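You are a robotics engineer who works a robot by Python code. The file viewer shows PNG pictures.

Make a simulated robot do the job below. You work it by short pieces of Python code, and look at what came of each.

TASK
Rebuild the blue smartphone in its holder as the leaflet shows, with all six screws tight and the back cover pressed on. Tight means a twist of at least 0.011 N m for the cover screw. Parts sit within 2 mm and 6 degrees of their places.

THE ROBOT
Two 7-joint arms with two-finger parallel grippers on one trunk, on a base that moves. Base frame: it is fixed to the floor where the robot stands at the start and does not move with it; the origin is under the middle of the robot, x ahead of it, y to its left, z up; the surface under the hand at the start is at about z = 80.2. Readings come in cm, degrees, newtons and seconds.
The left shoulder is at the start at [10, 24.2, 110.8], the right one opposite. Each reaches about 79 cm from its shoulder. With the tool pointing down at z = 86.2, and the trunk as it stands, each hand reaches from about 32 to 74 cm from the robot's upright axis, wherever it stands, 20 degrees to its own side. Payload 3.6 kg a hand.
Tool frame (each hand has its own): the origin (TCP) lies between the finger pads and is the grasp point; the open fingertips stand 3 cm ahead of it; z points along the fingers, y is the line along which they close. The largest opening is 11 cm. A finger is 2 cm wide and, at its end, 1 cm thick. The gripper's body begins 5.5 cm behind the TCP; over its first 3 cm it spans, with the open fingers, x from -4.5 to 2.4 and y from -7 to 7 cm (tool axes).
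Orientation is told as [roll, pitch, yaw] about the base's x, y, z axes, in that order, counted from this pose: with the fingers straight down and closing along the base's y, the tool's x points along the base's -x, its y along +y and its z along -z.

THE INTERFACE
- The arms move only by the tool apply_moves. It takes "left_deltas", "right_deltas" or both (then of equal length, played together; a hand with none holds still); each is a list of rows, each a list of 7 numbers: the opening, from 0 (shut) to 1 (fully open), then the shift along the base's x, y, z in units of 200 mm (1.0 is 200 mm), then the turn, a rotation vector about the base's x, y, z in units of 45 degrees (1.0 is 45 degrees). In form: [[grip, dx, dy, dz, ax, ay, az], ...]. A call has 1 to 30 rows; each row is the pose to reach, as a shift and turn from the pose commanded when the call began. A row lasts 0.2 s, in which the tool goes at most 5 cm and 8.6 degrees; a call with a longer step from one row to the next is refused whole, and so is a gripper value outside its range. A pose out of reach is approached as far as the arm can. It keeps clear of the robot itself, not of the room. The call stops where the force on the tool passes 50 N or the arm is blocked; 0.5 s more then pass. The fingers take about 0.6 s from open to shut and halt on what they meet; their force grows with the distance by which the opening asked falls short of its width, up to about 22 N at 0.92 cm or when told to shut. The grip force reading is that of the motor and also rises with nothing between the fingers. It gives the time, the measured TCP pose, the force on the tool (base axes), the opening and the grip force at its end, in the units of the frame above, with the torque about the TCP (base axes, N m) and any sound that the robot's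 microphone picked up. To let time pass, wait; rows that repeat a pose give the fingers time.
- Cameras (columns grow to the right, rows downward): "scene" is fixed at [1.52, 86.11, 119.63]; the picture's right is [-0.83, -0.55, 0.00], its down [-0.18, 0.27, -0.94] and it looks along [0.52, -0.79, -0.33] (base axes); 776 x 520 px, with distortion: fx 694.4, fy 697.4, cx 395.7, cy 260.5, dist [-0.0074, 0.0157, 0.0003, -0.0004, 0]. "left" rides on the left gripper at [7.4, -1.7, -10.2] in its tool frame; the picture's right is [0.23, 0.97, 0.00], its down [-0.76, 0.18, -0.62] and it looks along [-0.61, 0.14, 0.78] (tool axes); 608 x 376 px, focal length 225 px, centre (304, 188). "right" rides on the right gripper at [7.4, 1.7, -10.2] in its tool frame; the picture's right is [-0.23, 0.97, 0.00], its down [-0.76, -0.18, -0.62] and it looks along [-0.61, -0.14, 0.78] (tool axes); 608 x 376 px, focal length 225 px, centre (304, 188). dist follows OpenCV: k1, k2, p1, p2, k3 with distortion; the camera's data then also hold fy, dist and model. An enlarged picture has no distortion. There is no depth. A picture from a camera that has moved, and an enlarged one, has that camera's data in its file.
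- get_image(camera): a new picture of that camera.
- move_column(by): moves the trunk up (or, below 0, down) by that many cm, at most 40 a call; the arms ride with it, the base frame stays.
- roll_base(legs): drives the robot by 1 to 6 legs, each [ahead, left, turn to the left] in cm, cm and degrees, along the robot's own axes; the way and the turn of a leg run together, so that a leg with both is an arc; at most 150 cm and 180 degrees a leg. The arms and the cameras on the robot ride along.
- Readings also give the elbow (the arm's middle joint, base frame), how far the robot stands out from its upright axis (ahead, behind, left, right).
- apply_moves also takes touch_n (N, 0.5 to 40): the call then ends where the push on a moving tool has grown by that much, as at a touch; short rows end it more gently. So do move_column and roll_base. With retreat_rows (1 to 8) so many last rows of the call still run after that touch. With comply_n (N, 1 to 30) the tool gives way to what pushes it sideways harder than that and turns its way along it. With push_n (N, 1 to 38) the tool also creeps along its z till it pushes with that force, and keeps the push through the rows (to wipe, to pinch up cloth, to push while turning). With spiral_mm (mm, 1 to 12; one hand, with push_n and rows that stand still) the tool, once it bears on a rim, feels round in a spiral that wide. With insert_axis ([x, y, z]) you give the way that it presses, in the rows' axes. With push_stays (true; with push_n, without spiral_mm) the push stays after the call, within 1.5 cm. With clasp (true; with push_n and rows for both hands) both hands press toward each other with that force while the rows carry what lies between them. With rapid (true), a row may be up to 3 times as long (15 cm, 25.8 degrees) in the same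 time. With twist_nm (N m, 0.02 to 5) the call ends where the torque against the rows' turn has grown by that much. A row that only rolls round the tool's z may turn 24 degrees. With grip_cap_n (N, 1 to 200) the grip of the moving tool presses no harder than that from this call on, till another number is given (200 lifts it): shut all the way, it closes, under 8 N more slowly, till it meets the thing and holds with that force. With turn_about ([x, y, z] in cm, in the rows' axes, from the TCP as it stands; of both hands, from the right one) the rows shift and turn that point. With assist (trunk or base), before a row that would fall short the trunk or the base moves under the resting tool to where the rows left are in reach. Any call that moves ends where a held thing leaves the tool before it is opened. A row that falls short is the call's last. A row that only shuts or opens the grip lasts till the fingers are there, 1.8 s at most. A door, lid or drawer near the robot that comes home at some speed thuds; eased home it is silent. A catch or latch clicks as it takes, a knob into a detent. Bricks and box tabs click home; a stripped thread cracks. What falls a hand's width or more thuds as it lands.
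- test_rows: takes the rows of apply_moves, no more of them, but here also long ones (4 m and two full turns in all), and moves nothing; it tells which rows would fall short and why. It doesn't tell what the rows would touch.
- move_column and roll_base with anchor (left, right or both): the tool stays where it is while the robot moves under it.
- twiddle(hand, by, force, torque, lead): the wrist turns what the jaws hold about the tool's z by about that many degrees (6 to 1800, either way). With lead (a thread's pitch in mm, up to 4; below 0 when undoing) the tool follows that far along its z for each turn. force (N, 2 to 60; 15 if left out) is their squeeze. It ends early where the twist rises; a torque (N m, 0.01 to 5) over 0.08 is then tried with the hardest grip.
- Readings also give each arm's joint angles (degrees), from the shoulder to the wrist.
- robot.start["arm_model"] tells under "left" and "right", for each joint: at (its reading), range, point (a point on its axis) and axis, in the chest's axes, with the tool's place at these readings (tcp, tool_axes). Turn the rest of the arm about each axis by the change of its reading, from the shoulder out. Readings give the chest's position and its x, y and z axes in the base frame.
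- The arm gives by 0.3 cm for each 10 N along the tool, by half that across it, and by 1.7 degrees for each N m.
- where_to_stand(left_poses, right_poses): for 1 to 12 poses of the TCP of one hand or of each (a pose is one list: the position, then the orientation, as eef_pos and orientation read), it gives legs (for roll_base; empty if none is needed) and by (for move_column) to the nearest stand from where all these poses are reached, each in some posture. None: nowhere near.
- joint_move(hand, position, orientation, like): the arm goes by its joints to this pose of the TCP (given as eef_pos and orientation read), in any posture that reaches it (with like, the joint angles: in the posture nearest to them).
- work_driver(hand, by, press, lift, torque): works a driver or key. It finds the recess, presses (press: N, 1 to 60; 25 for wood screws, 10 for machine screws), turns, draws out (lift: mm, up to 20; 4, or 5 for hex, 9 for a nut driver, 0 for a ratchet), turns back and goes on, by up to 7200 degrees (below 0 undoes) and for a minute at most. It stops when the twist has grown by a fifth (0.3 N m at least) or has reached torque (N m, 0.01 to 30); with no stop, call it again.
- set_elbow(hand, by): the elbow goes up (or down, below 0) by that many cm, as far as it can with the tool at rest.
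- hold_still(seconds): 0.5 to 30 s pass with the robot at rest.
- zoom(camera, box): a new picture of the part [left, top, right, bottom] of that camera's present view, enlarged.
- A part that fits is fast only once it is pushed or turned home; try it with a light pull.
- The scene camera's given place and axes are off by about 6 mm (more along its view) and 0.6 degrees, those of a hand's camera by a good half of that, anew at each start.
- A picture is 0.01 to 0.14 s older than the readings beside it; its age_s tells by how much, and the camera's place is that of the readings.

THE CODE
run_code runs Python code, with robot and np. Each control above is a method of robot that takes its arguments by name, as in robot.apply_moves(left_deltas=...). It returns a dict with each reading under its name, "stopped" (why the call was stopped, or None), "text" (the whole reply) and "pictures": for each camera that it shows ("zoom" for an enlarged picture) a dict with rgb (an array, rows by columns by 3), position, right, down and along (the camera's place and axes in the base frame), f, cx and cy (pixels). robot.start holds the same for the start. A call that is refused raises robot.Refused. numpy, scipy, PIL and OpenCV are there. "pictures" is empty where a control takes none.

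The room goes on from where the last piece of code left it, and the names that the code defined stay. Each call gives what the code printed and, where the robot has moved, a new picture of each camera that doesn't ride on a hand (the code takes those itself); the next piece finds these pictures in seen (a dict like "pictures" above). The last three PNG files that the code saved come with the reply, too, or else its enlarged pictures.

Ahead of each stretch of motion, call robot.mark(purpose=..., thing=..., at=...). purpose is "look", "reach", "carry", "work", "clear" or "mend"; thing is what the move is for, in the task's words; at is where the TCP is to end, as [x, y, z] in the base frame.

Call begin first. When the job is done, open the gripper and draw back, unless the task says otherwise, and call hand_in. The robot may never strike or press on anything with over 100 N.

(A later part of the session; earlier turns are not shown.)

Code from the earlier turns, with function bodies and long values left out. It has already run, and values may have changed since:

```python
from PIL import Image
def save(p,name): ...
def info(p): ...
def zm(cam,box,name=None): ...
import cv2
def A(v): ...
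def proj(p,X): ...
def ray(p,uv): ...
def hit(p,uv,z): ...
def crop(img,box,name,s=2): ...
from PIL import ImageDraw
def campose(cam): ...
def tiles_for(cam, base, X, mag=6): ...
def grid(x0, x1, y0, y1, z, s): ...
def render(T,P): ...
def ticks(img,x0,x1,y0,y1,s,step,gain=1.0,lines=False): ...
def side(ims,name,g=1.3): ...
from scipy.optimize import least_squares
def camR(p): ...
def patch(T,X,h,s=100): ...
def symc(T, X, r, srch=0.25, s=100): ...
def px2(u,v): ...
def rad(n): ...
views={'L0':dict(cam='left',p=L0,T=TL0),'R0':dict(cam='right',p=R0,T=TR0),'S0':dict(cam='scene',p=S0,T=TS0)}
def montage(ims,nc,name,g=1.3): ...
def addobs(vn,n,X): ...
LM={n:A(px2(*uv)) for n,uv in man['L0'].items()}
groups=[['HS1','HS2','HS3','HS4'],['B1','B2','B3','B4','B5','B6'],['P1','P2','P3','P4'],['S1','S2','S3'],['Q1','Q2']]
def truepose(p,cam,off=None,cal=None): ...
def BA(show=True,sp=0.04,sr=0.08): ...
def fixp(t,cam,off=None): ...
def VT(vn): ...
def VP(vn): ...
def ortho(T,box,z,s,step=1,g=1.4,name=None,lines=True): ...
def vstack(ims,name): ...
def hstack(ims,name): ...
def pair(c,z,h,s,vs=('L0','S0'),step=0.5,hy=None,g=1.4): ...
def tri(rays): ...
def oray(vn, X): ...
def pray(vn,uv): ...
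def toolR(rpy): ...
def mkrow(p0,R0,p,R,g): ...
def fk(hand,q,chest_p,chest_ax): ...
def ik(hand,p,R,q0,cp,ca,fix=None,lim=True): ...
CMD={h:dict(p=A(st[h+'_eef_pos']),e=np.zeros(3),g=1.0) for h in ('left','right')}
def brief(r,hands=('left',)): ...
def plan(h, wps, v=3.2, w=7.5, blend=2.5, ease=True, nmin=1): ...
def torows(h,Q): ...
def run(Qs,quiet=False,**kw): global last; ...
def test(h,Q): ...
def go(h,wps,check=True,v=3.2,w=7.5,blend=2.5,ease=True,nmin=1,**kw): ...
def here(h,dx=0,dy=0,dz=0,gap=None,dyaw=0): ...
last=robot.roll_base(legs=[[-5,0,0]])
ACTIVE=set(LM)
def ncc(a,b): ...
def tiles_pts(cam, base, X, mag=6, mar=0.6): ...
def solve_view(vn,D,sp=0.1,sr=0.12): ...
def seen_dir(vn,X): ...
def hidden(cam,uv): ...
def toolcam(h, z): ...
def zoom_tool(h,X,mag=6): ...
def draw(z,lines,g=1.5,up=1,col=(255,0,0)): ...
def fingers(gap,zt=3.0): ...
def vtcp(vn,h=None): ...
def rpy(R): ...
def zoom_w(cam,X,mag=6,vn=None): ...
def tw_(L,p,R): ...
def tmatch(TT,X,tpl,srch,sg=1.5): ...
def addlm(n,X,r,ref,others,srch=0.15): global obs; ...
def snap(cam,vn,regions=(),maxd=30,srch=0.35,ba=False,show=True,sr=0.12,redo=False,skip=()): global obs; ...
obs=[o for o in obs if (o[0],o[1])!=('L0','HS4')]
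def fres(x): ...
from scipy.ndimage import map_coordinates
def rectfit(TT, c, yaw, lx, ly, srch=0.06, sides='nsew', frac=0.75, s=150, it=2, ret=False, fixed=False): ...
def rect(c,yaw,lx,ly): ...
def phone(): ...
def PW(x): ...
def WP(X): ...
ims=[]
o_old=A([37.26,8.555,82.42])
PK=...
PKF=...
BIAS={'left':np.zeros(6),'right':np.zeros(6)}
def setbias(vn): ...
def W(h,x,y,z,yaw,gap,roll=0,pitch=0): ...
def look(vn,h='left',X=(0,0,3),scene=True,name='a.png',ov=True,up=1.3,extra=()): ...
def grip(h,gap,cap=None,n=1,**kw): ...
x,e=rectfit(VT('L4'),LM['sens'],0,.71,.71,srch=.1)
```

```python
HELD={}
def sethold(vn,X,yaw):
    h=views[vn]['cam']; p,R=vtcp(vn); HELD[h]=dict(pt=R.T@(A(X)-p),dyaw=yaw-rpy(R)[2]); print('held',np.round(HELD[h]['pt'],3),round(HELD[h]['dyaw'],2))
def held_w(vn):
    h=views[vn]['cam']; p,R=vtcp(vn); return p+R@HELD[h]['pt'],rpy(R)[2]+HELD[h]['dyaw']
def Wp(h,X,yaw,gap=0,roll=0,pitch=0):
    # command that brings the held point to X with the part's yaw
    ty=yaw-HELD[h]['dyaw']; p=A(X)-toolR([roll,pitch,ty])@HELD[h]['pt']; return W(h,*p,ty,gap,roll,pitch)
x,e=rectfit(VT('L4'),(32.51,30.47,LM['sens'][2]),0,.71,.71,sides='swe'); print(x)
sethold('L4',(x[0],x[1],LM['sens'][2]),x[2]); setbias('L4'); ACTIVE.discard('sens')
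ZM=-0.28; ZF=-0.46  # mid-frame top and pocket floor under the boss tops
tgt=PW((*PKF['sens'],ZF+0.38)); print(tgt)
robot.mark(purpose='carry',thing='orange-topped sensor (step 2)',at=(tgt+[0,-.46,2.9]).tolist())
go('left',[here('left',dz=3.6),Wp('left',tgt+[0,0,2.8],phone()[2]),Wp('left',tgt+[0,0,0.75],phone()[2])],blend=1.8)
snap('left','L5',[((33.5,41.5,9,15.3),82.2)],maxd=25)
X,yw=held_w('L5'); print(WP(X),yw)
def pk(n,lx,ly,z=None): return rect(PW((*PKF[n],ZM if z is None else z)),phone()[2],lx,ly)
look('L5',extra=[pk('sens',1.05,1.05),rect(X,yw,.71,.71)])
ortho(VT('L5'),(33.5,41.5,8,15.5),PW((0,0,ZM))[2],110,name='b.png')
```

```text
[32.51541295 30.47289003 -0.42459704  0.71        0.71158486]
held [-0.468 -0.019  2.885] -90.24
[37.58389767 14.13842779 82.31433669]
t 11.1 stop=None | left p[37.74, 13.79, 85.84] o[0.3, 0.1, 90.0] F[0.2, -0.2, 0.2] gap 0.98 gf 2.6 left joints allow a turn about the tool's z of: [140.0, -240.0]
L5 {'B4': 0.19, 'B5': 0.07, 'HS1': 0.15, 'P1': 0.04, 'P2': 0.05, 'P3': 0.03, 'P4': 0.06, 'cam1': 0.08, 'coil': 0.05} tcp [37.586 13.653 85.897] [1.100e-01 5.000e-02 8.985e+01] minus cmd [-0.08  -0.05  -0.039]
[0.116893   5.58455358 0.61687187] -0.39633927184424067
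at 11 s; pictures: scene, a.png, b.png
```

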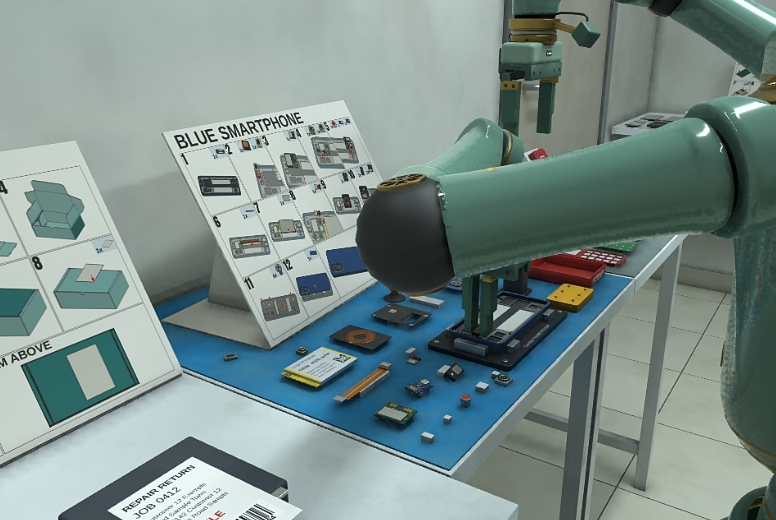

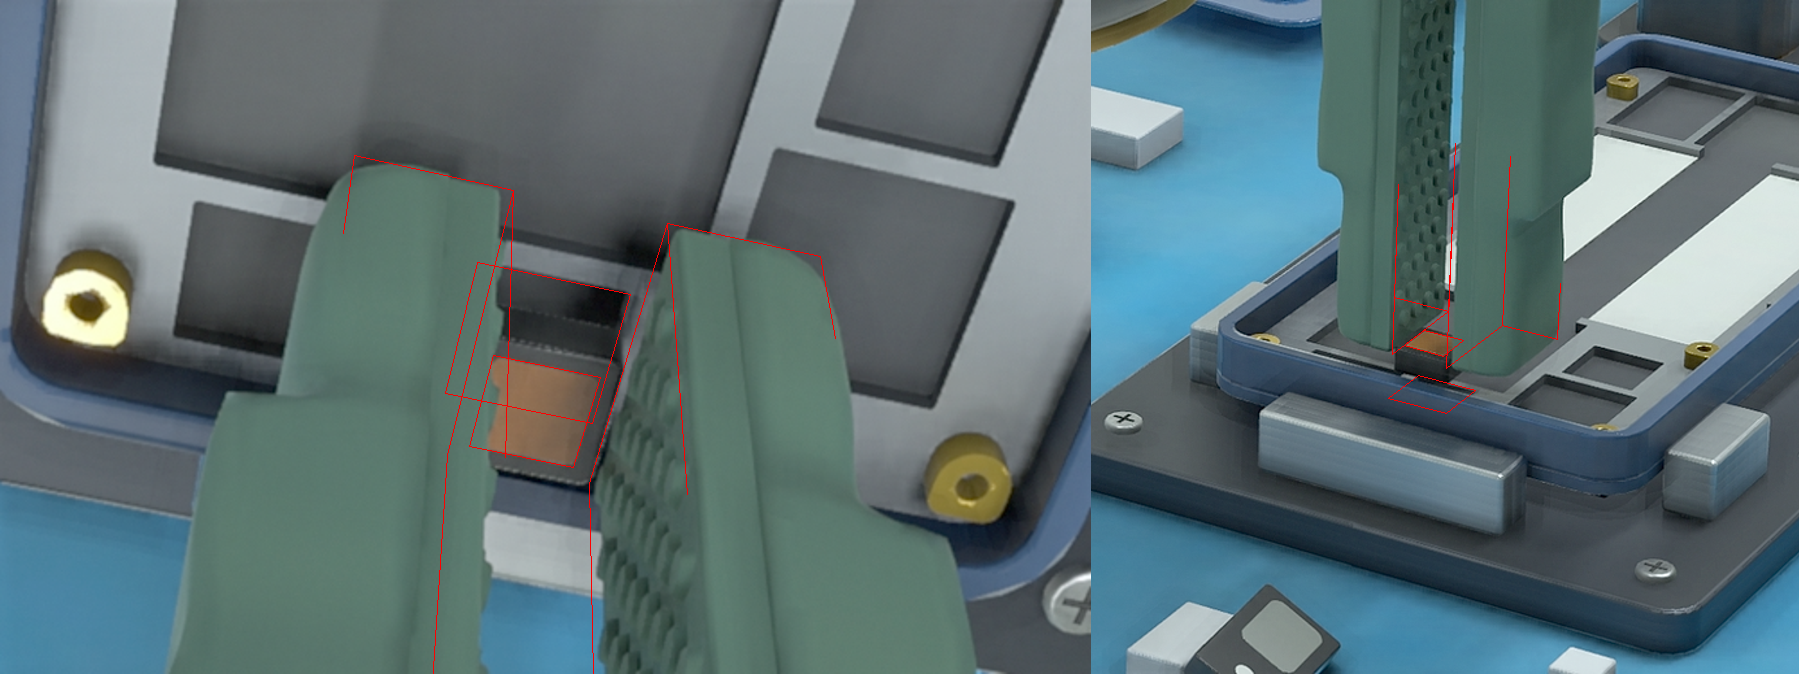

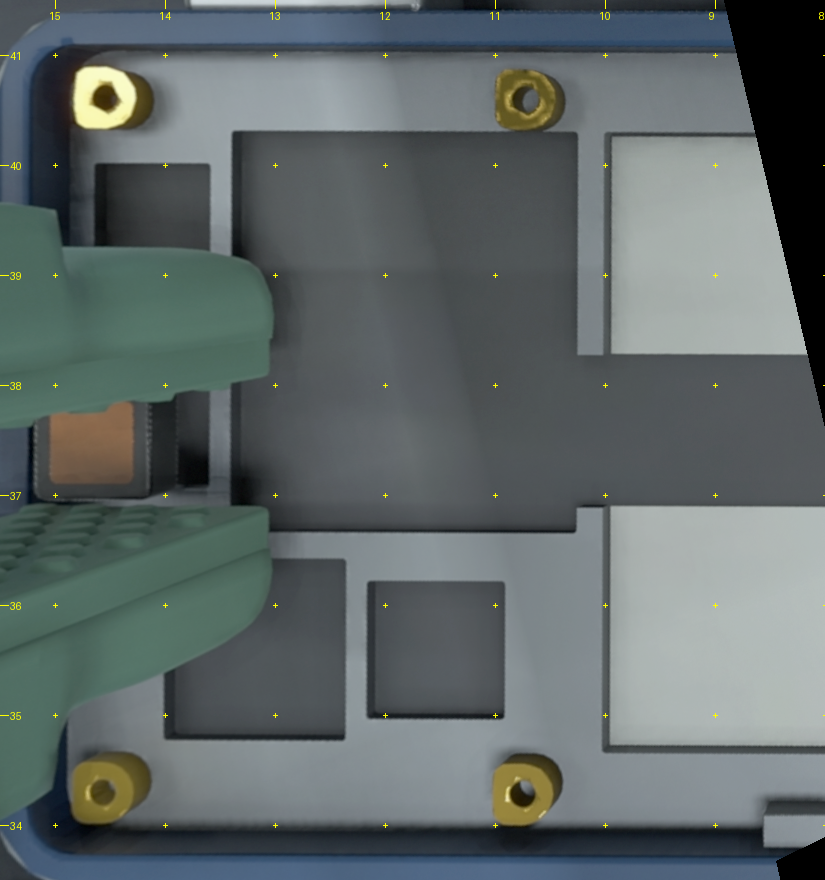

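```python
PSZ={'sens':(1.05,1.05),'ear':(1.65,1.05),'cam1':(1.65,1.65),'cam2':(1.25,1.25),'motor':(1.25,1.25),'spk':(1.55,2.75),'mb':(3.65,3.15),'cb':(2.05,2.75)}
def chk(vn,n,sides='nsew',z=None,frac=.75):
    x,e=rectfit(VT(vn),PW((*PKF[n],ZM if z is None else z)),phone()[2],*PSZ[n],srch=0.05,sides=sides,frac=frac)
    print(vn,n,sides,'off mm',np.round((WP((x[0],x[1],0))[:2]-PKF[n])*10,2),np.round(x[2:],3),round(e,4)); return x
chk('L5','cam2'); chk('L5','cam1','sew'); chk('L5','mb'); chk('L5','ear','new'); chk('L5','sens','se',frac=.5)
TT=VT('L5')
# profile across the board pocket's left wall
P=A([PW((2.4,y,ZM)) for y in np.arange(4.7,5.15,.01)])[None].repeat(2,0); print(np.round(np.arange(4.7,5.15,.01),2).tolist(),render(TT,P)[0,:,1].tolist(),WP(VP('L5')['position']))
x,e=rectfit(TT,held_w('L5')[0],0,.71,.71,sides='swe'); print(WP((x[0],x[1],held_w('L5')[0][2])),x[2:])
```

```text
L5 cam2 nsew off mm [ 0.17 -0.08] [-0.192  1.25   1.252] 0.0003
L5 cam1 sew off mm [ 0.19 -0.14] [-0.227  1.65   1.648] 0.0002
L5 mb nsew off mm [ 0.07 -0.12] [-0.166  3.646  3.148] 0.0012
L5 ear new off mm [ 0.05 -0.16] [-0.414  1.65   1.05 ] 0.0019
L5 sens se off mm [-0.38 -0.16] [-1.078  1.05   1.05 ] 0.0006
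[4.7, 4.71, 4.72, 4.73, 4.74, 4.75, 4.76, 4.77, 4.78, 4.79, 4.8, 4.81, 4.82, 4.83, 4.84, 4.85, 4.86, 4.87, 4.88, 4.89, 4.9, 4.91, 4.92, 4.93, 4.94, 4.95, 4.96, 4.97, 4.98, 4.99, 5.0, 5.01, 5.02, 5.03, 5.04, 5.05, 5.06, 5.07, 5.08, 5.09, 5.1, 5.11, 5.12, 5.13, 5.14, 5.15] [42, 40, 39, 39, 40, 39, 38, 33, 25, 22, 22, 24, 24, 25, 24, 26, 41, 79, 118, 136, 139, 137, 136, 135, 134, 133, 134, 134, 133, 133, 134, 134, 135, 136, 134, 118, 89, 58, 45, 45, 47, 47, 47, 47, 47, 47] [ 1.96495795 -2.62355255 14.00085605]
[0.11891299 5.58355829 0.61687187] [-0.23962047  0.71        0.71018932]
at 11 s; pictures: none, as the robot has not moved
```

```python
go('left',[here('left',dx=-0.008,dy=0.008,dz=-0.47)],v=0.3,check=False)
PHB=((33.5,41.5,9,15.3),82.2)
snap('left','L6',[PHB],maxd=25)
X,yw=held_w('L6'); print(WP(X),yw); chk('L6','cam2'); chk('L6','mb'); 
look('L6',extra=[pk('sens',1.05,1.05),rect(X,yw,.71,.71)])
```

```text
t 12.3 stop=None | left p[37.64, 13.82, 85.42] o[0.2, 0.1, 90.0] F[-0.2, -0.1, -0.3] gap 0.98 gf 3.1 left joints allow a turn about the tool's z of: [140.0, -230.0]
L6 {'B4': 0.11, 'B5': 0.09, 'HS1': 0.1, 'P1': 0.01, 'P2': 0.04, 'P3': 0.02, 'P4': 0.03, 'coil': 0.04} tcp [37.523 13.732 85.53 ] [1.900e-01 5.000e-02 8.989e+01] minus cmd [-0.136  0.021  0.065]
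[0.04914608 5.66328845 0.25050009] -0.3584641900886254
L6 cam2 nsew off mm [ 0.15 -0.1 ] [-0.199  1.254  1.256] 0.0002
L6 mb nsew off mm [ 0.1  -0.13] [-0.221  3.652  3.15 ] 0.0005
at 12 s; pictures: scene, a.png
```

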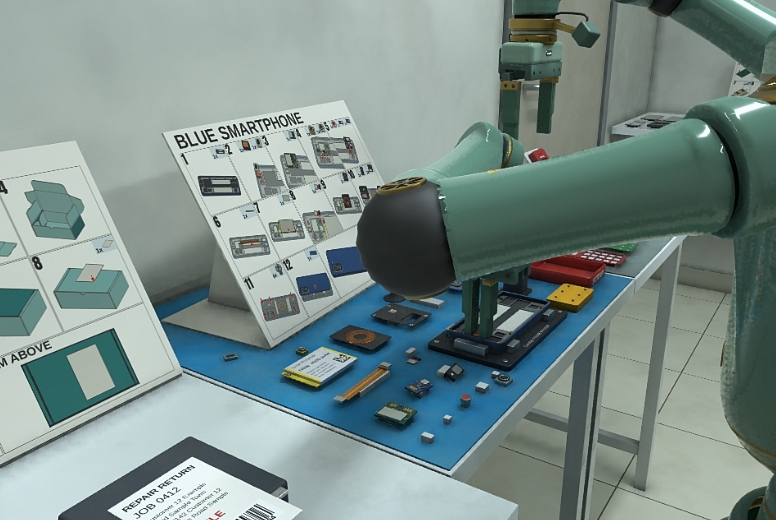

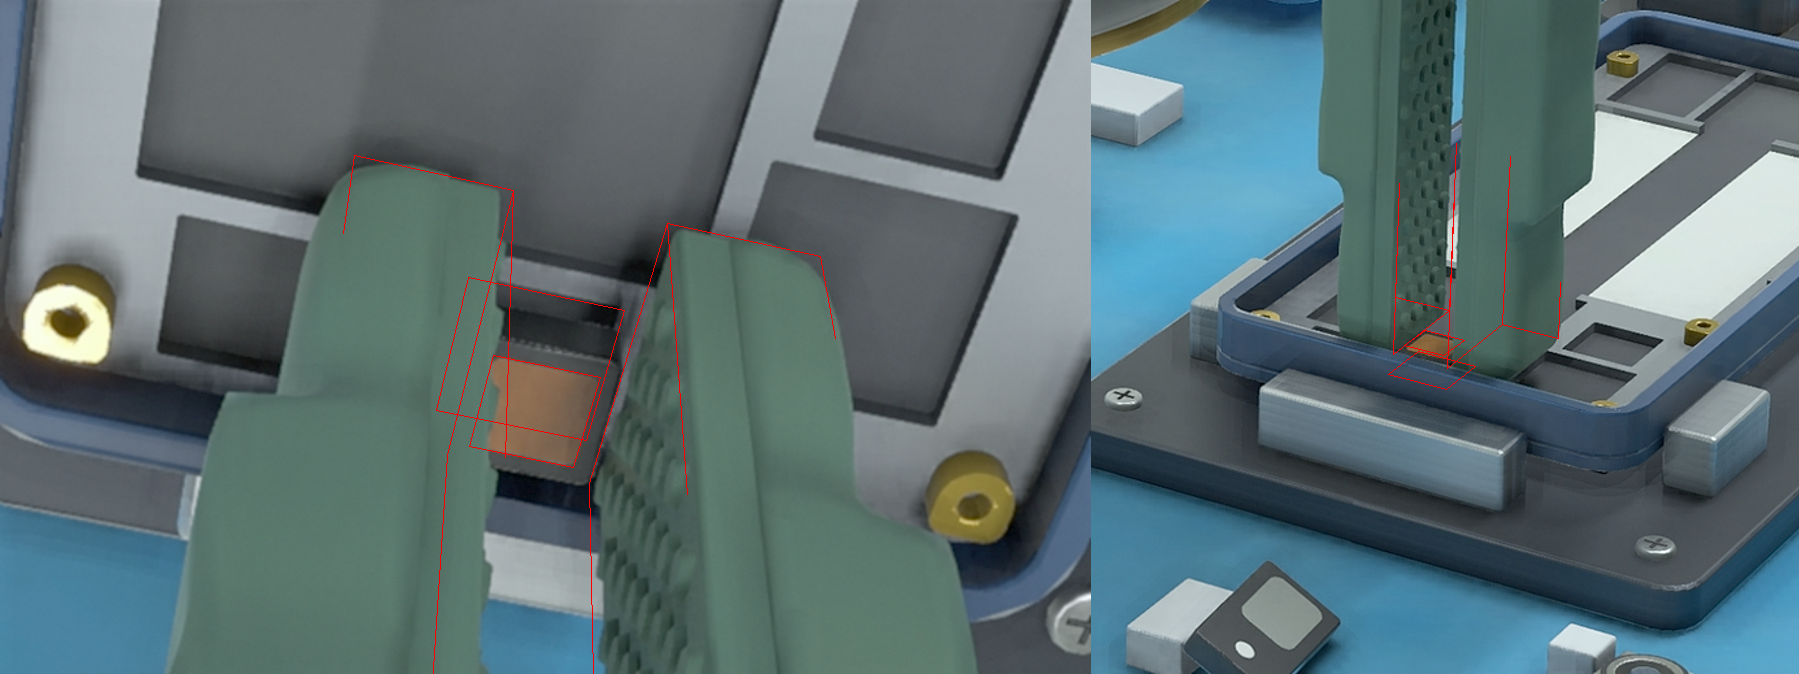

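```python
def nudge(h,dx=0,dy=0,dz=0,dyaw=0,n=2,hold=2,gap=None,**kw):
    a=here(h); b=here(h,dx,dy,dz,gap,dyaw); Q=[a+(b-a)*(i+1)/n for i in range(n)]+[b]*hold
    return run({h:A(Q)},**kw)
nudge('left',0.06,-0.07,-0.09)
snap('left','L7',[PHB],maxd=25)
X,yw=held_w('L7'); print(WP(X),yw); chk('L7','cam2'); 
print(last['left_joint angles'],views['L6']['st']['left_joint angles'],views['L5']['st']['left_joint angles'],last['chest position'])
look('L7',extra=[pk('sens',1.05,1.05),rect(X,yw,.71,.71)])
```

```text
t 13.2 stop=None | left p[37.72, 13.72, 85.4] o[0.2, 0.1, 90.0] F[-0.2, -0.2, 0.1] gap 0.98 gf 2.4 left joints allow a turn about the tool's z of: [140.0, -230.0]
L7 {'B4': 0.21, 'B5': 0.06, 'HS1': 0.14, 'P1': 0.04, 'P2': 0.05, 'P3': 0.02, 'P4': 0.05, 'cam1': 0.11, 'coil': 0.06} tcp [37.591 13.679 85.417] [1.100e-01 8.000e-02 8.984e+01] minus cmd [-0.128  0.038  0.042]
[0.12141656 5.60964564 0.1372481 ] -0.40155210909969696
L7 cam2 nsew off mm [ 0.18 -0.1 ] [-0.193  1.251  1.253] 0.0002
[86.3, 39.4, -83.5, 120.3, -140.2, 113.5, -47.4] [86.3, 39.6, -83.5, 120.6, -140.2, 113.5, -47.3] [86.8, 39.4, -83.3, 120.5, -139.9, 114.0, -47.5] [2.99, -0.01, 111.16]
at 13 s; pictures: scene, a.png
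```

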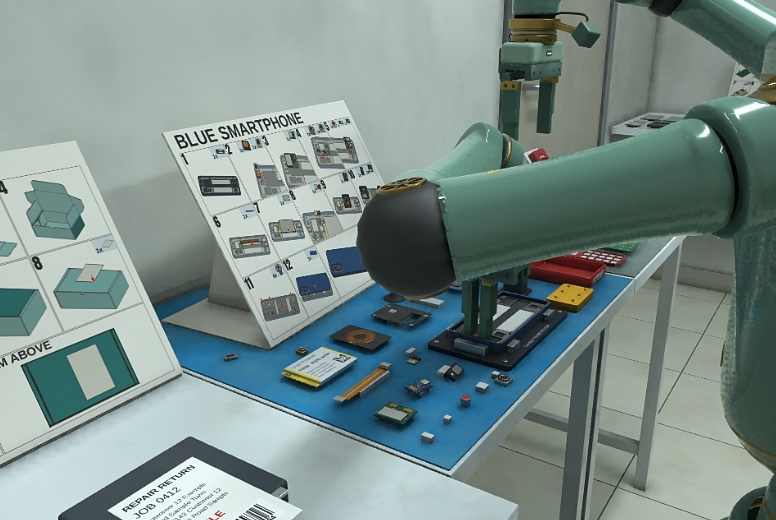

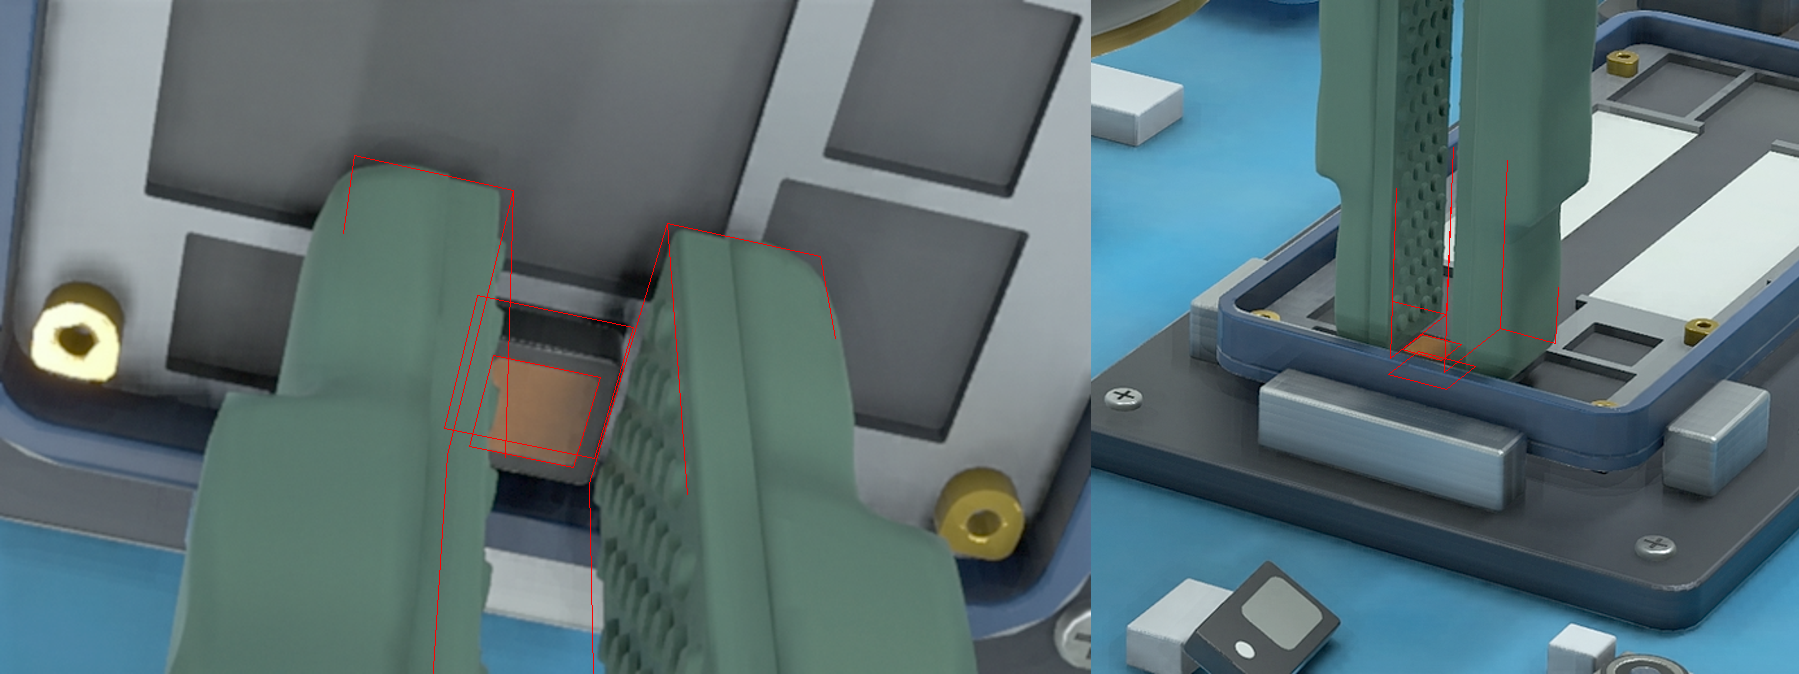

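```python
nudge('left',-0.008,-0.015,-0.24,n=3,hold=2)
snap('left','L8',[PHB],maxd=25)
X,yw=held_w('L8'); print(WP(X),yw)
x,e=rectfit(VT('L8'),X,0,.71,.71,sides='swe'); print(WP((x[0],x[1],X[2])),x[2:])
look('L8',extra=[pk('sens',1.05,1.05),rect(X,yw,.71,.71)])
```

```text
t 14.3 stop=None | left p[37.76, 13.55, 85.31] o[0.2, 0.1, 90.0] F[-0.1, 0.4, 0.2] gap 0.98 gf 2.0 left joints allow a turn about the tool's z of: [140.0, -230.0]
L8 {'B5': 0.02, 'HS1': 0.12, 'P1': 0.03, 'P2': 0.05, 'P3': 0.02, 'P4': 0.04, 'coil': 0.05} tcp [37.559 13.578 85.195] [1.500e-01 5.000e-02 8.987e+01] minus cmd [-0.151 -0.048  0.059]
[ 0.08757014  5.51007834 -0.08496831] -0.37434256203755467
[ 0.08370518  5.4838881  -0.08496831] [0.3133748  0.71       0.71117689]
at 14 s; pictures: scene, a.png
```

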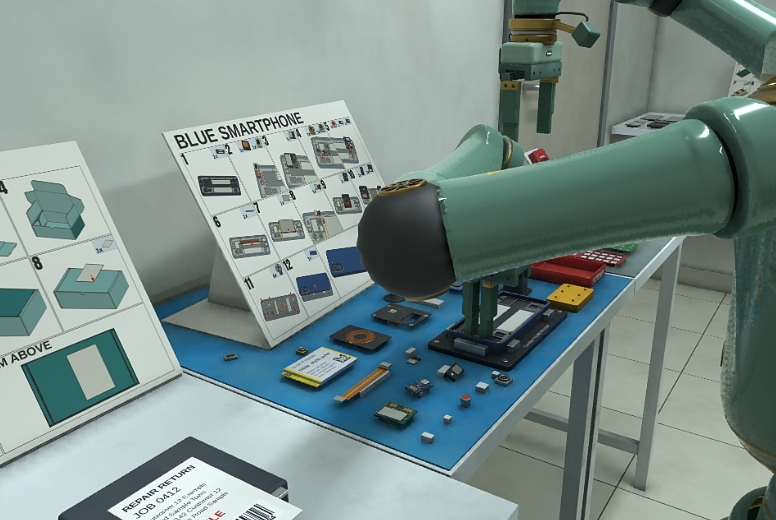

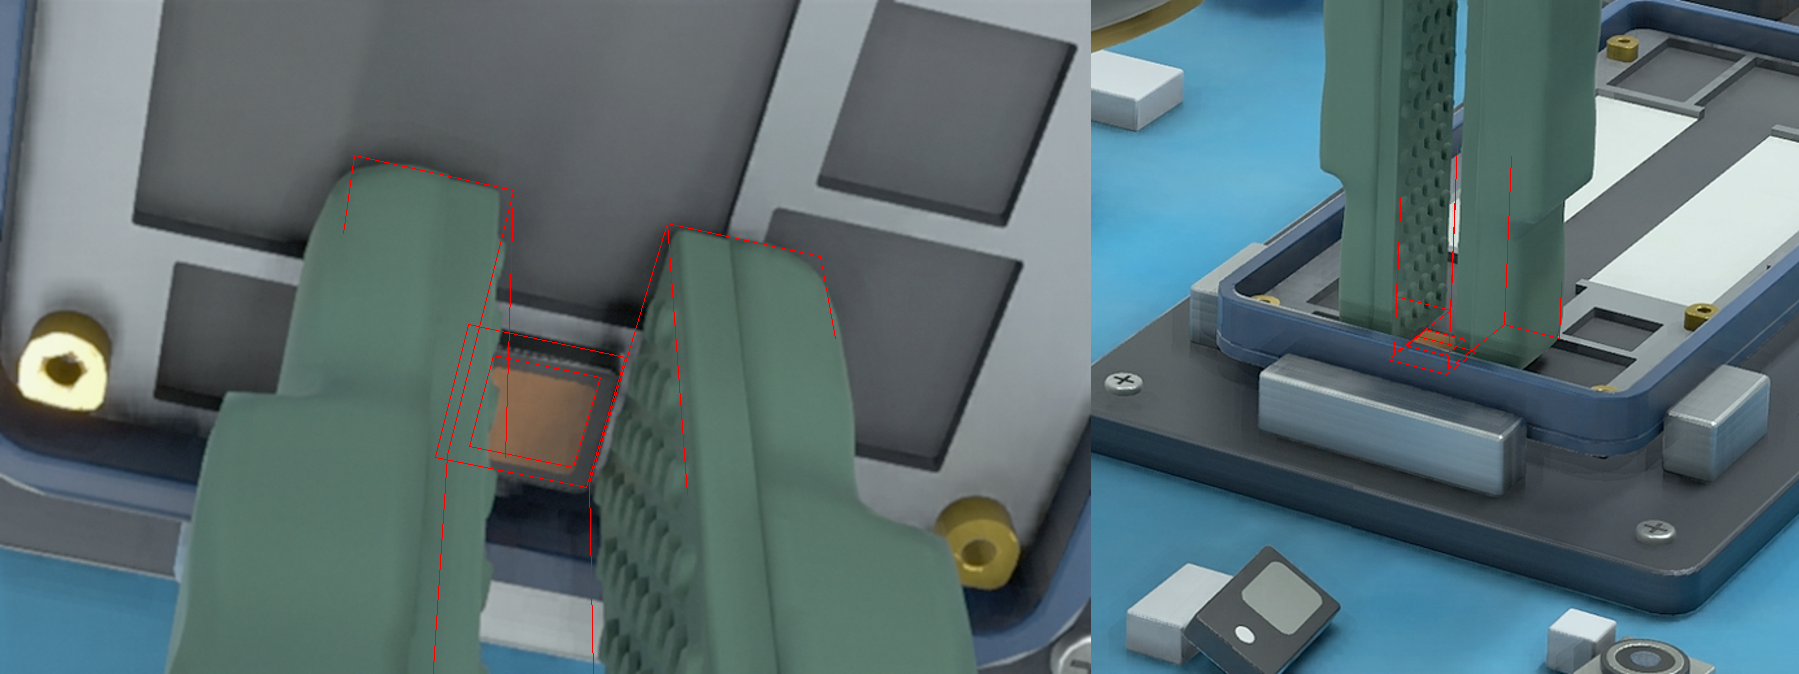

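```python
robot.mark(purpose='work',thing='orange-topped sensor (step 2)',at=CMD['left']['p'].tolist())
nudge('left',0.0,0.04,-0.22,n=2,hold=2); print(last['text'])
snap('left','L9',[PHB],maxd=25)
X,yw=held_w('L9'); print(WP(X),yw)
x,e=rectfit(VT('L9'),PW((*PKF['sens'],-0.07)),0,.71,.71,sides='swe'); print(WP((x[0],x[1],X[2])),x[2:])
look('L9',extra=[pk('sens',1.05,1.05),pk('sens',.71,.71,-0.07)])
```

```text
t 15.2 stop=None | left p[37.81, 13.55, 85.26] o[0.2, 0.1, 90.0] F[-1.0, 0.2, 4.7] gap 0.98 gf 2.7 left joints allow a turn about the tool's z of: [140.0, -230.0]
time_s: 15.2
left_eef_pos: [37.81, 13.55, 85.26]
left_orientation: [0.2, 0.1, 90.0]
left_force: [-1.0, 0.2, 4.7]
left_mean force: [-0.94, 0.92, 5.34]
left_ft_torque: [0.02, 0.0, 0.0]
left_finger_gap: 0.98
left_grip_force: 2.7
left_joint angles: [86.0, 39.2, -83.7, 120.0, -140.5, 113.1, -47.2]
left_elbow: [30.03, 41.73, 103.44]
right_eef_pos: [41.9, -8.29, 106.94]
right_orientation: [0.1, 0.0, -0.1]
right_force: [0.3, -0.6, -0.8]
right_mean force: [-0.01, -0.35, -0.21]
right_ft_torque: [0.02, 0.06, -0.03]
right_finger_gap: 11.0
right_grip_force: 0.0
right_joint angles: [133.4, 25.1, -100.5, 100.1, -96.6, 107.3, -142.2]
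right_elbow: [30.7, -34.81, 125.21]
left joints allow a turn about the tool's z of: [140.0, -230.0]
trunk travel left (down, up): [-22.5, 53.8]
robot x, y, heading: [-5.05, 0.1, -0.0]
stands out: [52.8, 30.2, 48.0, 41.2]
chest position: [2.95, -0.02, 111.17]
chest axes: [[0.9748, -0.0017, -0.223], [0.0017, 1.0, 0.0], [0.223, -0.0004, 0.9748]]
L9 {'B5': 0.02, 'HS1': 0.11, 'P1': 0.03, 'P2': 0.04, 'P3': 0.01, 'P4': 0.03, 'coil': 0.05} tcp [37.606 13.575 85.143] [1.100e-01 5.000e-02 8.988e+01] minus cmd [-0.105 -0.091  0.227]
[ 0.13637662  5.50682657 -0.13697931] -0.36402073398966195
[ 0.13271874  5.57263543 -0.13697931] [-0.38179747  0.71        0.70929694]
at 15 s; pictures: scene, a.png
```

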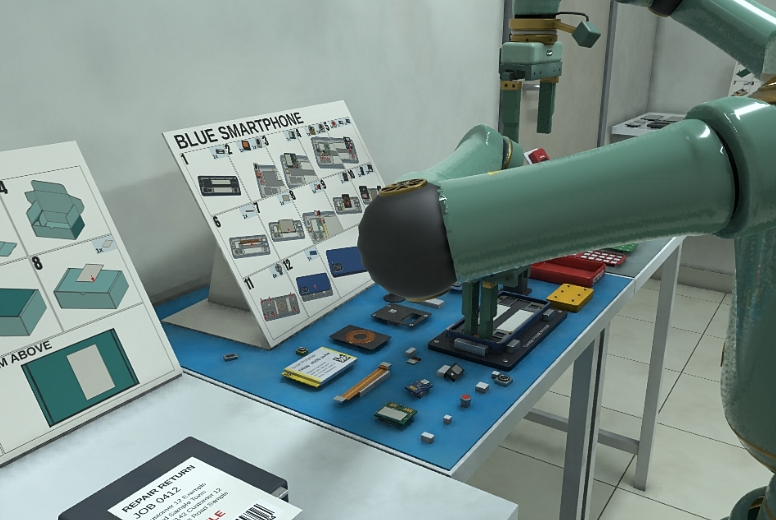

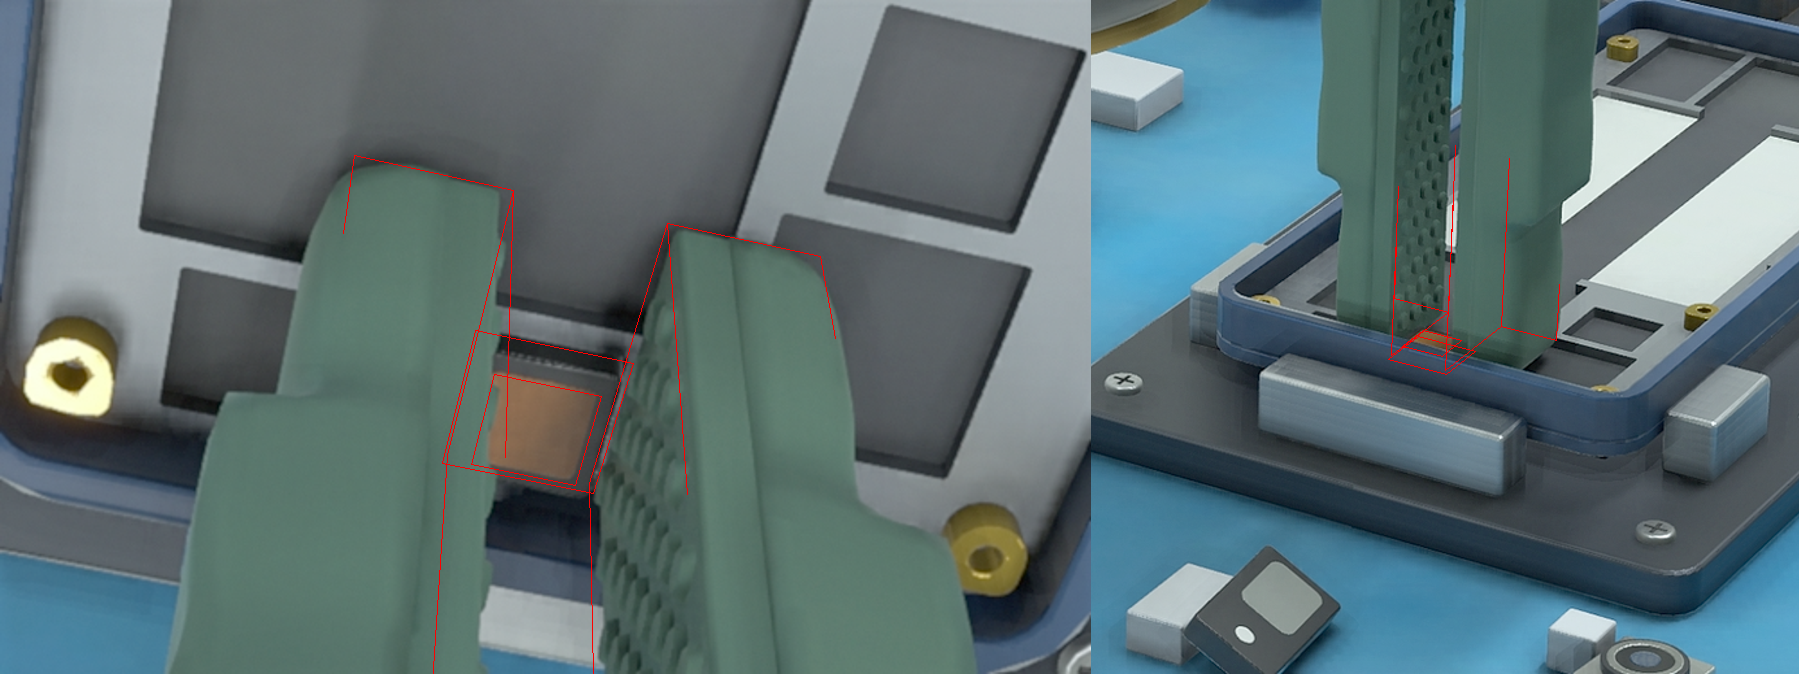

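```python
z=fixp(zm('scene',[440,0,660,150]),'scene')
p,R=A(last['right_eef_pos']),toolR([0,0,0])
def boxl(x0,x1,y0,y1,z0,z1):
    L=[[(x0,y0,z),(x1,y0,z),(x1,y1,z),(x0,y1,z),(x0,y0,z)] for z in (z0,z1)]
    return L+[[(x,y,z0),(x,y,z1)] for x in (x0,x1) for y in (y0,y1)]
draw(z,tw_(boxl(-4.5,2.4,-7,7,-5.5,-8.5)+fingers(11),p,R),up=1.8).save('a.png')
z=fixp(zm('scene',[350,150,600,350]),'scene'); p,R=vtcp('L9')
draw(z,tw_(boxl(-4.5,2.4,-7,7,-5.5,-8.5),p,R),up=1.5).save('b.png')
```

```text
at 15 s; pictures: a.png, b.png
```

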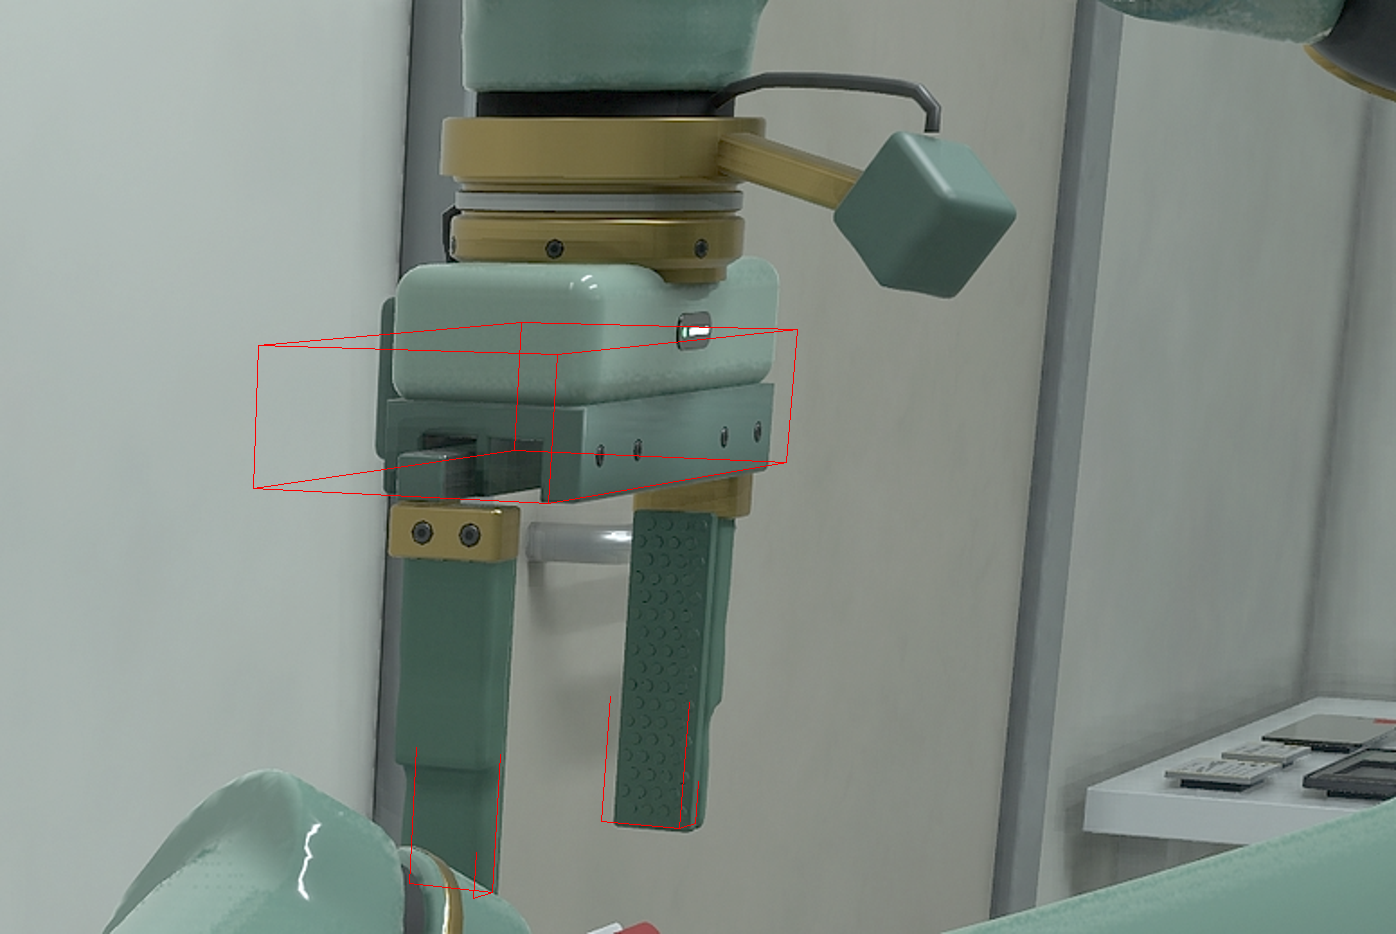

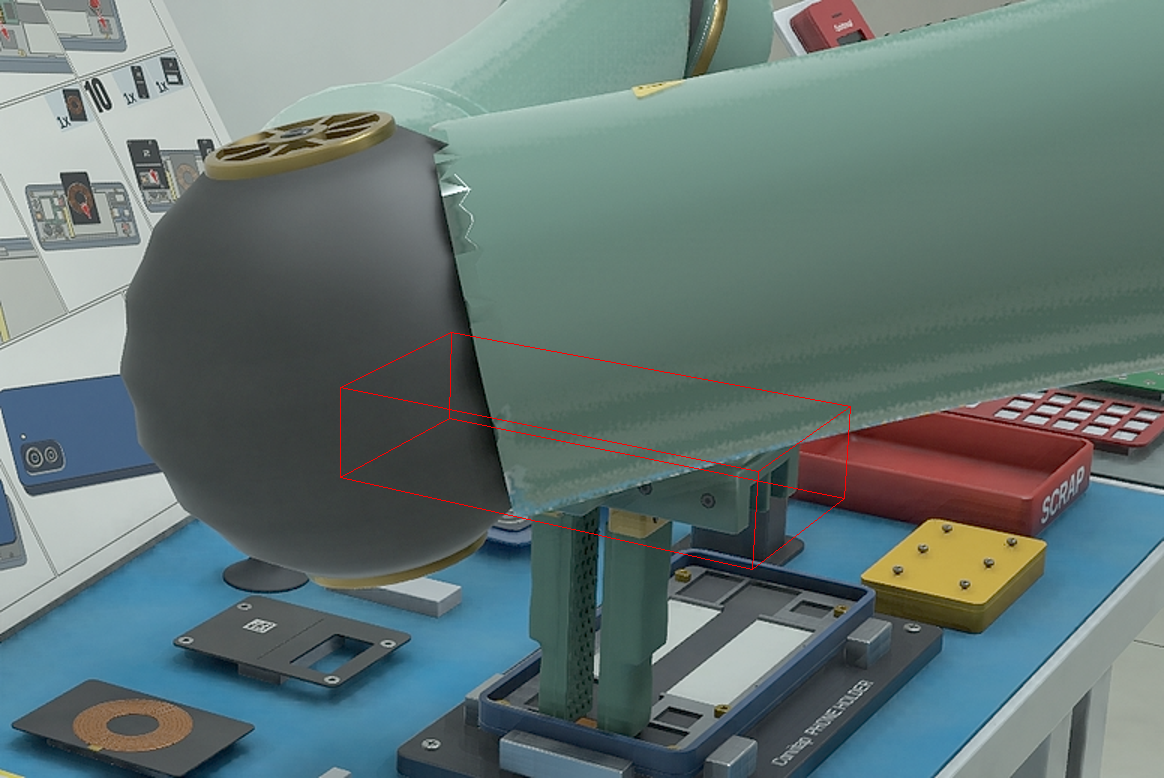

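```python
print(LM['ear'],LM['cam2'])
ims=[]
for vn in ('L0','L1','S0','R1'):
    for lx,ly in ((1.6,1.0),):
        x,e,im=rectfit(VT(vn),LM['ear']-[0,0,.01],59,lx,ly,ret=True,srch=.08); print(vn,np.round(x,3),e); ims.append(im)
montage(ims,4,'a.png',1)
# battery print as landmarks
for vn in ('L1','S0'): ims.append(np.asarray(ortho(VT(vn),(46.5,54.5,24,34),81.45,60)))
hstack(ims[-2:],'b.png')
```

```text
[62.19643035 32.72000746 80.59570179] [55.68571315 26.69781601 80.88982259]
L0 [62.179 32.709 59.235  1.637  1.022] 0.0022128976627902586
L1 [62.168 32.701 59.229  1.64   1.033] 0.0025518123820367222
S0 [62.178 32.709 59.515  1.596  1.018] 0.004506322997088252
R1 [62.18  32.703 59.349  1.644  1.002] 0.0022395065374570533
at 15 s; pictures: a.png, b.png
```

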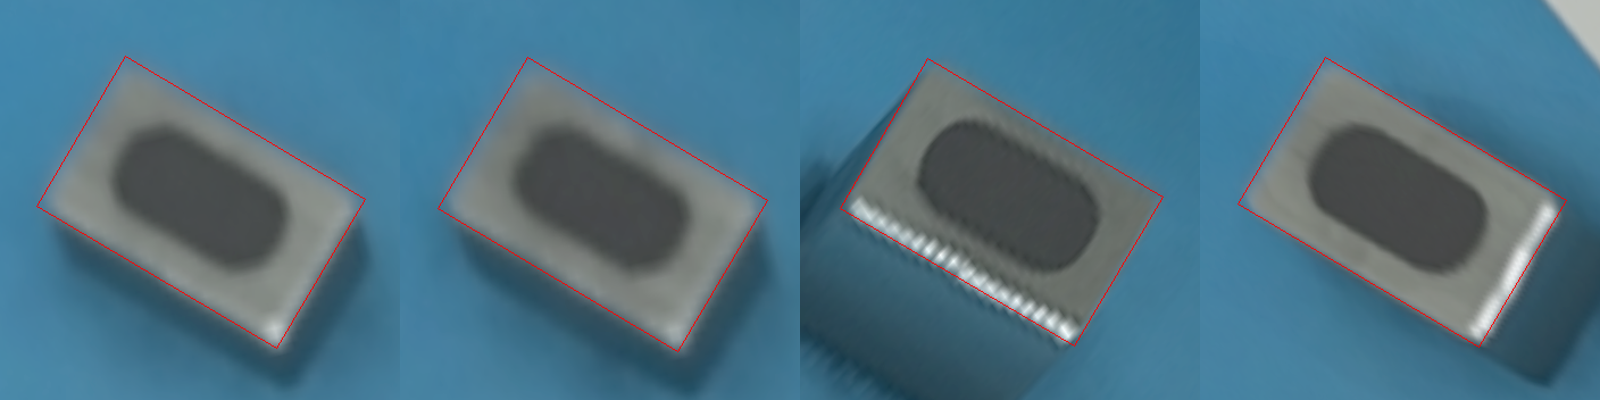

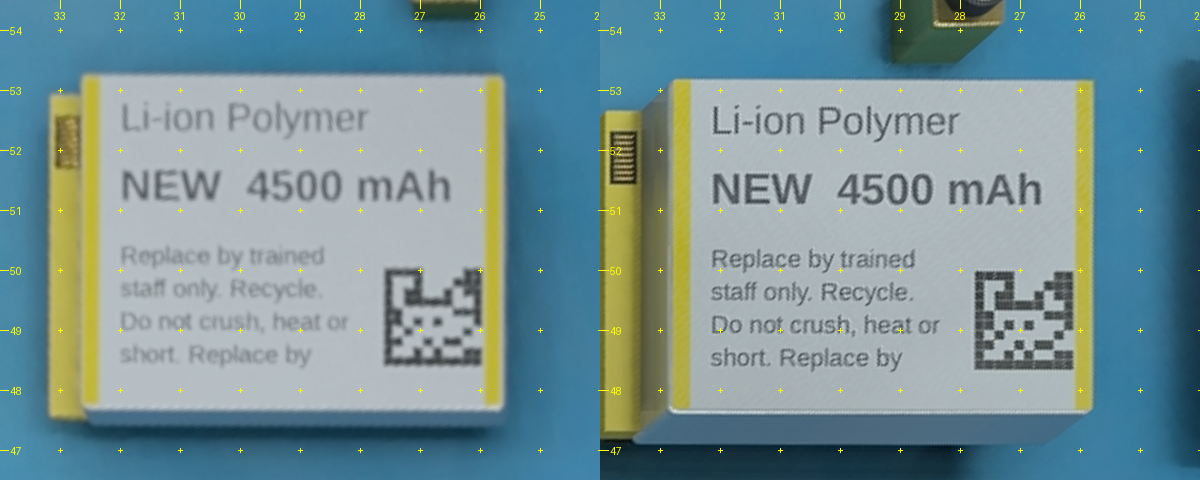

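```python
addlm('batN',(51.4,31.2,81.38),.7,'L1',['L0','S0','R1'],.25); addlm('batQ',(49.2,26.8,81.38),.7,'L1',['L0','S0','R1'],.25); addlm('batH',(51.4,27.3,81.38),.7,'L1',['L0','S0','R1'],.25)
groups.append(['batN','batQ','batH'])
obs=[o for o in obs if not(o[0] in('L4','L6','L7','L8','L9'))]
B_before=phone()[0]; BA(sp=0.1,sr=0.12); print(phone()[0]-B_before,LM['batN'],LM['ear'])
robot.mark(purpose='clear',thing='orange-topped sensor (step 2)',at=(CMD['left']['p']+[0,0,4]).tolist())
nudge('left',0,0,0.18,gap=1.45,n=1,hold=1)
BIAS['left']=A([0.1,0.01,-0.03,-0.1,-0.06,0.15])
x,e=rectfit(VT('L1'),LM['ear']-[0,0,.01],59,1.6,1.0,srch=.08); EAR=A([x[0],x[1],LM['ear'][2]-.01]); ey=x[2]-90+360
def Wt(h,X,pt,yaw,gap,roll=0,pitch=0): return W(h,*(A(X)-toolR([roll,pitch,yaw])@A(pt)),yaw,gap,roll,pitch)
wps=[here('left',dz=4),A([50,24,92,0,-2,240,2.2]),Wt('left',EAR+[-1,0.5,4.5],(-1.1,0,2.94),ey,2.2,pitch=-5),Wt('left',EAR+[0,0,1.0],(-1.1,0,2.94),ey,2.2,pitch=-5)]
Q=plan('left',wps,w=7.9); print(len(Q),test('left',Q))
```

```text
batN [('L0', [0.01, 0.0], 0.99), ('S0', [-0.02, 0.04], 0.96), ('R1', [0.12, -0.25], 0.27)]
batQ [('L0', [0.01, 0.0], 0.99), ('S0', [-0.02, 0.03], 0.96), ('R1', [0.25, 0.25], 0.0)]
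batH [('L0', [0.01, 0.0], 0.99), ('S0', [-0.02, 0.03], 0.97), ('R1', [0.03, -0.02], 0.12)]
left [ 0.116 -0.014 -0.524] [-0.13  0.04 -0.22]
right [0.269 0.064 0.547] [-0.45  0.11  0.05]
scene [-0.879 -0.39   0.123] [0.07 0.32 0.05]
L0 35 rms mm 0.08 worst cam1 0.22 (array([-0.022, -0.02 ,  0.027]), array([-0.1 , -0.06, -0.01]))
R0 13 rms mm 0.09 worst ear 0.30 (array([ 0.015, -0.045, -0.082]), array([ 0.07, -0.04, -0.03]))
S0 30 rms mm 0.05 worst ear 0.14 
L1 28 rms mm 0.06 worst motor 0.17 (array([-0.041, -0.027, -0.04 ]), array([0.05, 0.08, 0.02]))
R1 17 rms mm 0.04 worst ear 0.13 (array([0.057, 0.073, 0.019]), array([-0.07, -0.07,  0.03]))
L2 6 rms mm 0.08 worst sens 0.16 (array([0.009, 0.06 , 0.058]), array([ 0.09, -0.02,  0.05]))
L3 6 rms mm 0.03 worst sens 0.05 (array([-0.071,  0.015, -0.049]), array([-0.03,  0.05, -0.01]))
L5 9 rms mm 0.03 worst B4 0.04 (array([ 0.009, -0.07 ,  0.069]), array([ 0.  ,  0.01, -0.01]))
[0.0161396  0.07442568 0.01180232] [51.41949486 31.27136582 81.38837214] [62.19801161 32.78747923 80.6291298 ]
t 15.7 stop=None | left p[37.74, 13.51, 85.26] o[0.2, 0.0, 90.5] F[-0.2, 1.0, 2.7] gap 1.47 gf 0.0 left joints allow a turn about the tool's z of: [140.0, -230.0]
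35 every row is in reach
at 16 s; pictures: scene
```

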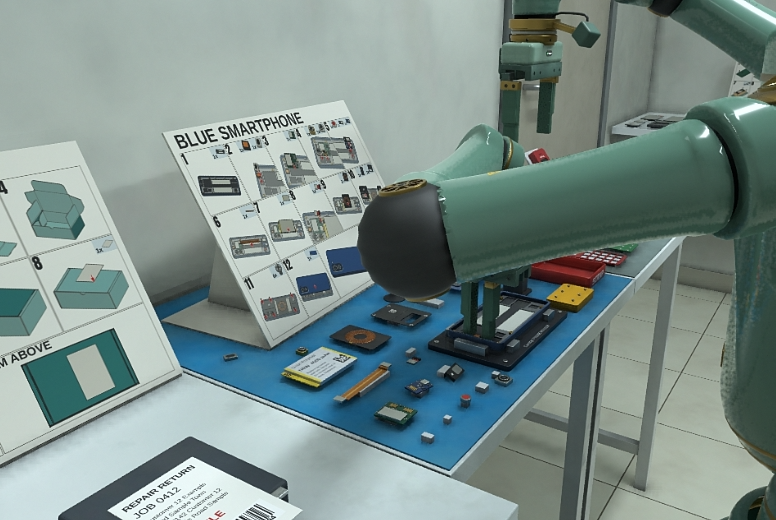

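```python
robot.mark(purpose='reach',thing='earpiece speaker (step 2)',at=wps[-1][:3].tolist())
run({'left':Q})
snap('left','L10',[((60.5,64,31,34.5),80.6)],maxd=30)
x,e,im=rectfit(VT('L10'),EAR,59.3,1.6,1.0,srch=.08,ret=True); print(x,e,EAR)
look('L10',X=(-.5,0,3.3),extra=[rect(EAR,59.3,1.6,1.0)])
save(views['L10']['p'],'b.png')
z=zoom_w('scene',PW((0,5,0))); draw(z,[pk('sens',.71,.71,-0.07)],up=1.5).save('c.png')
```

```text
t 20.1 stop=None | left p[47.33, 21.83, 91.35] o[0.2, -1.7, -152.4] F[-0.6, 0.8, -0.4] gap 2.0 gf 0.1 left joints allow a turn about the tool's z of: [220.0, -150.0]
t 24.2 stop=None | left p[61.19, 33.51, 84.48] o[-0.3, -4.7, -30.4] F[0.0, 0.9, -0.3] gap 2.11 gf 0.2 left joints allow a turn about the tool's z of: [310.0, -50.0]
L10 {'cam2': 0.02, 'ear': 0.03} tcp [61.089 33.364 84.523] [ -0.38  -4.67 -30.6 ] minus cmd [-0.02  -0.107  0.101]
[62.16774137 32.75821965 59.05792145  1.63685344  1.00090643] 0.0013603236928730889 [62.16923014 32.76720089 80.6191298 ]
at 24 s; pictures: scene, a.png, b.png, c.png
```

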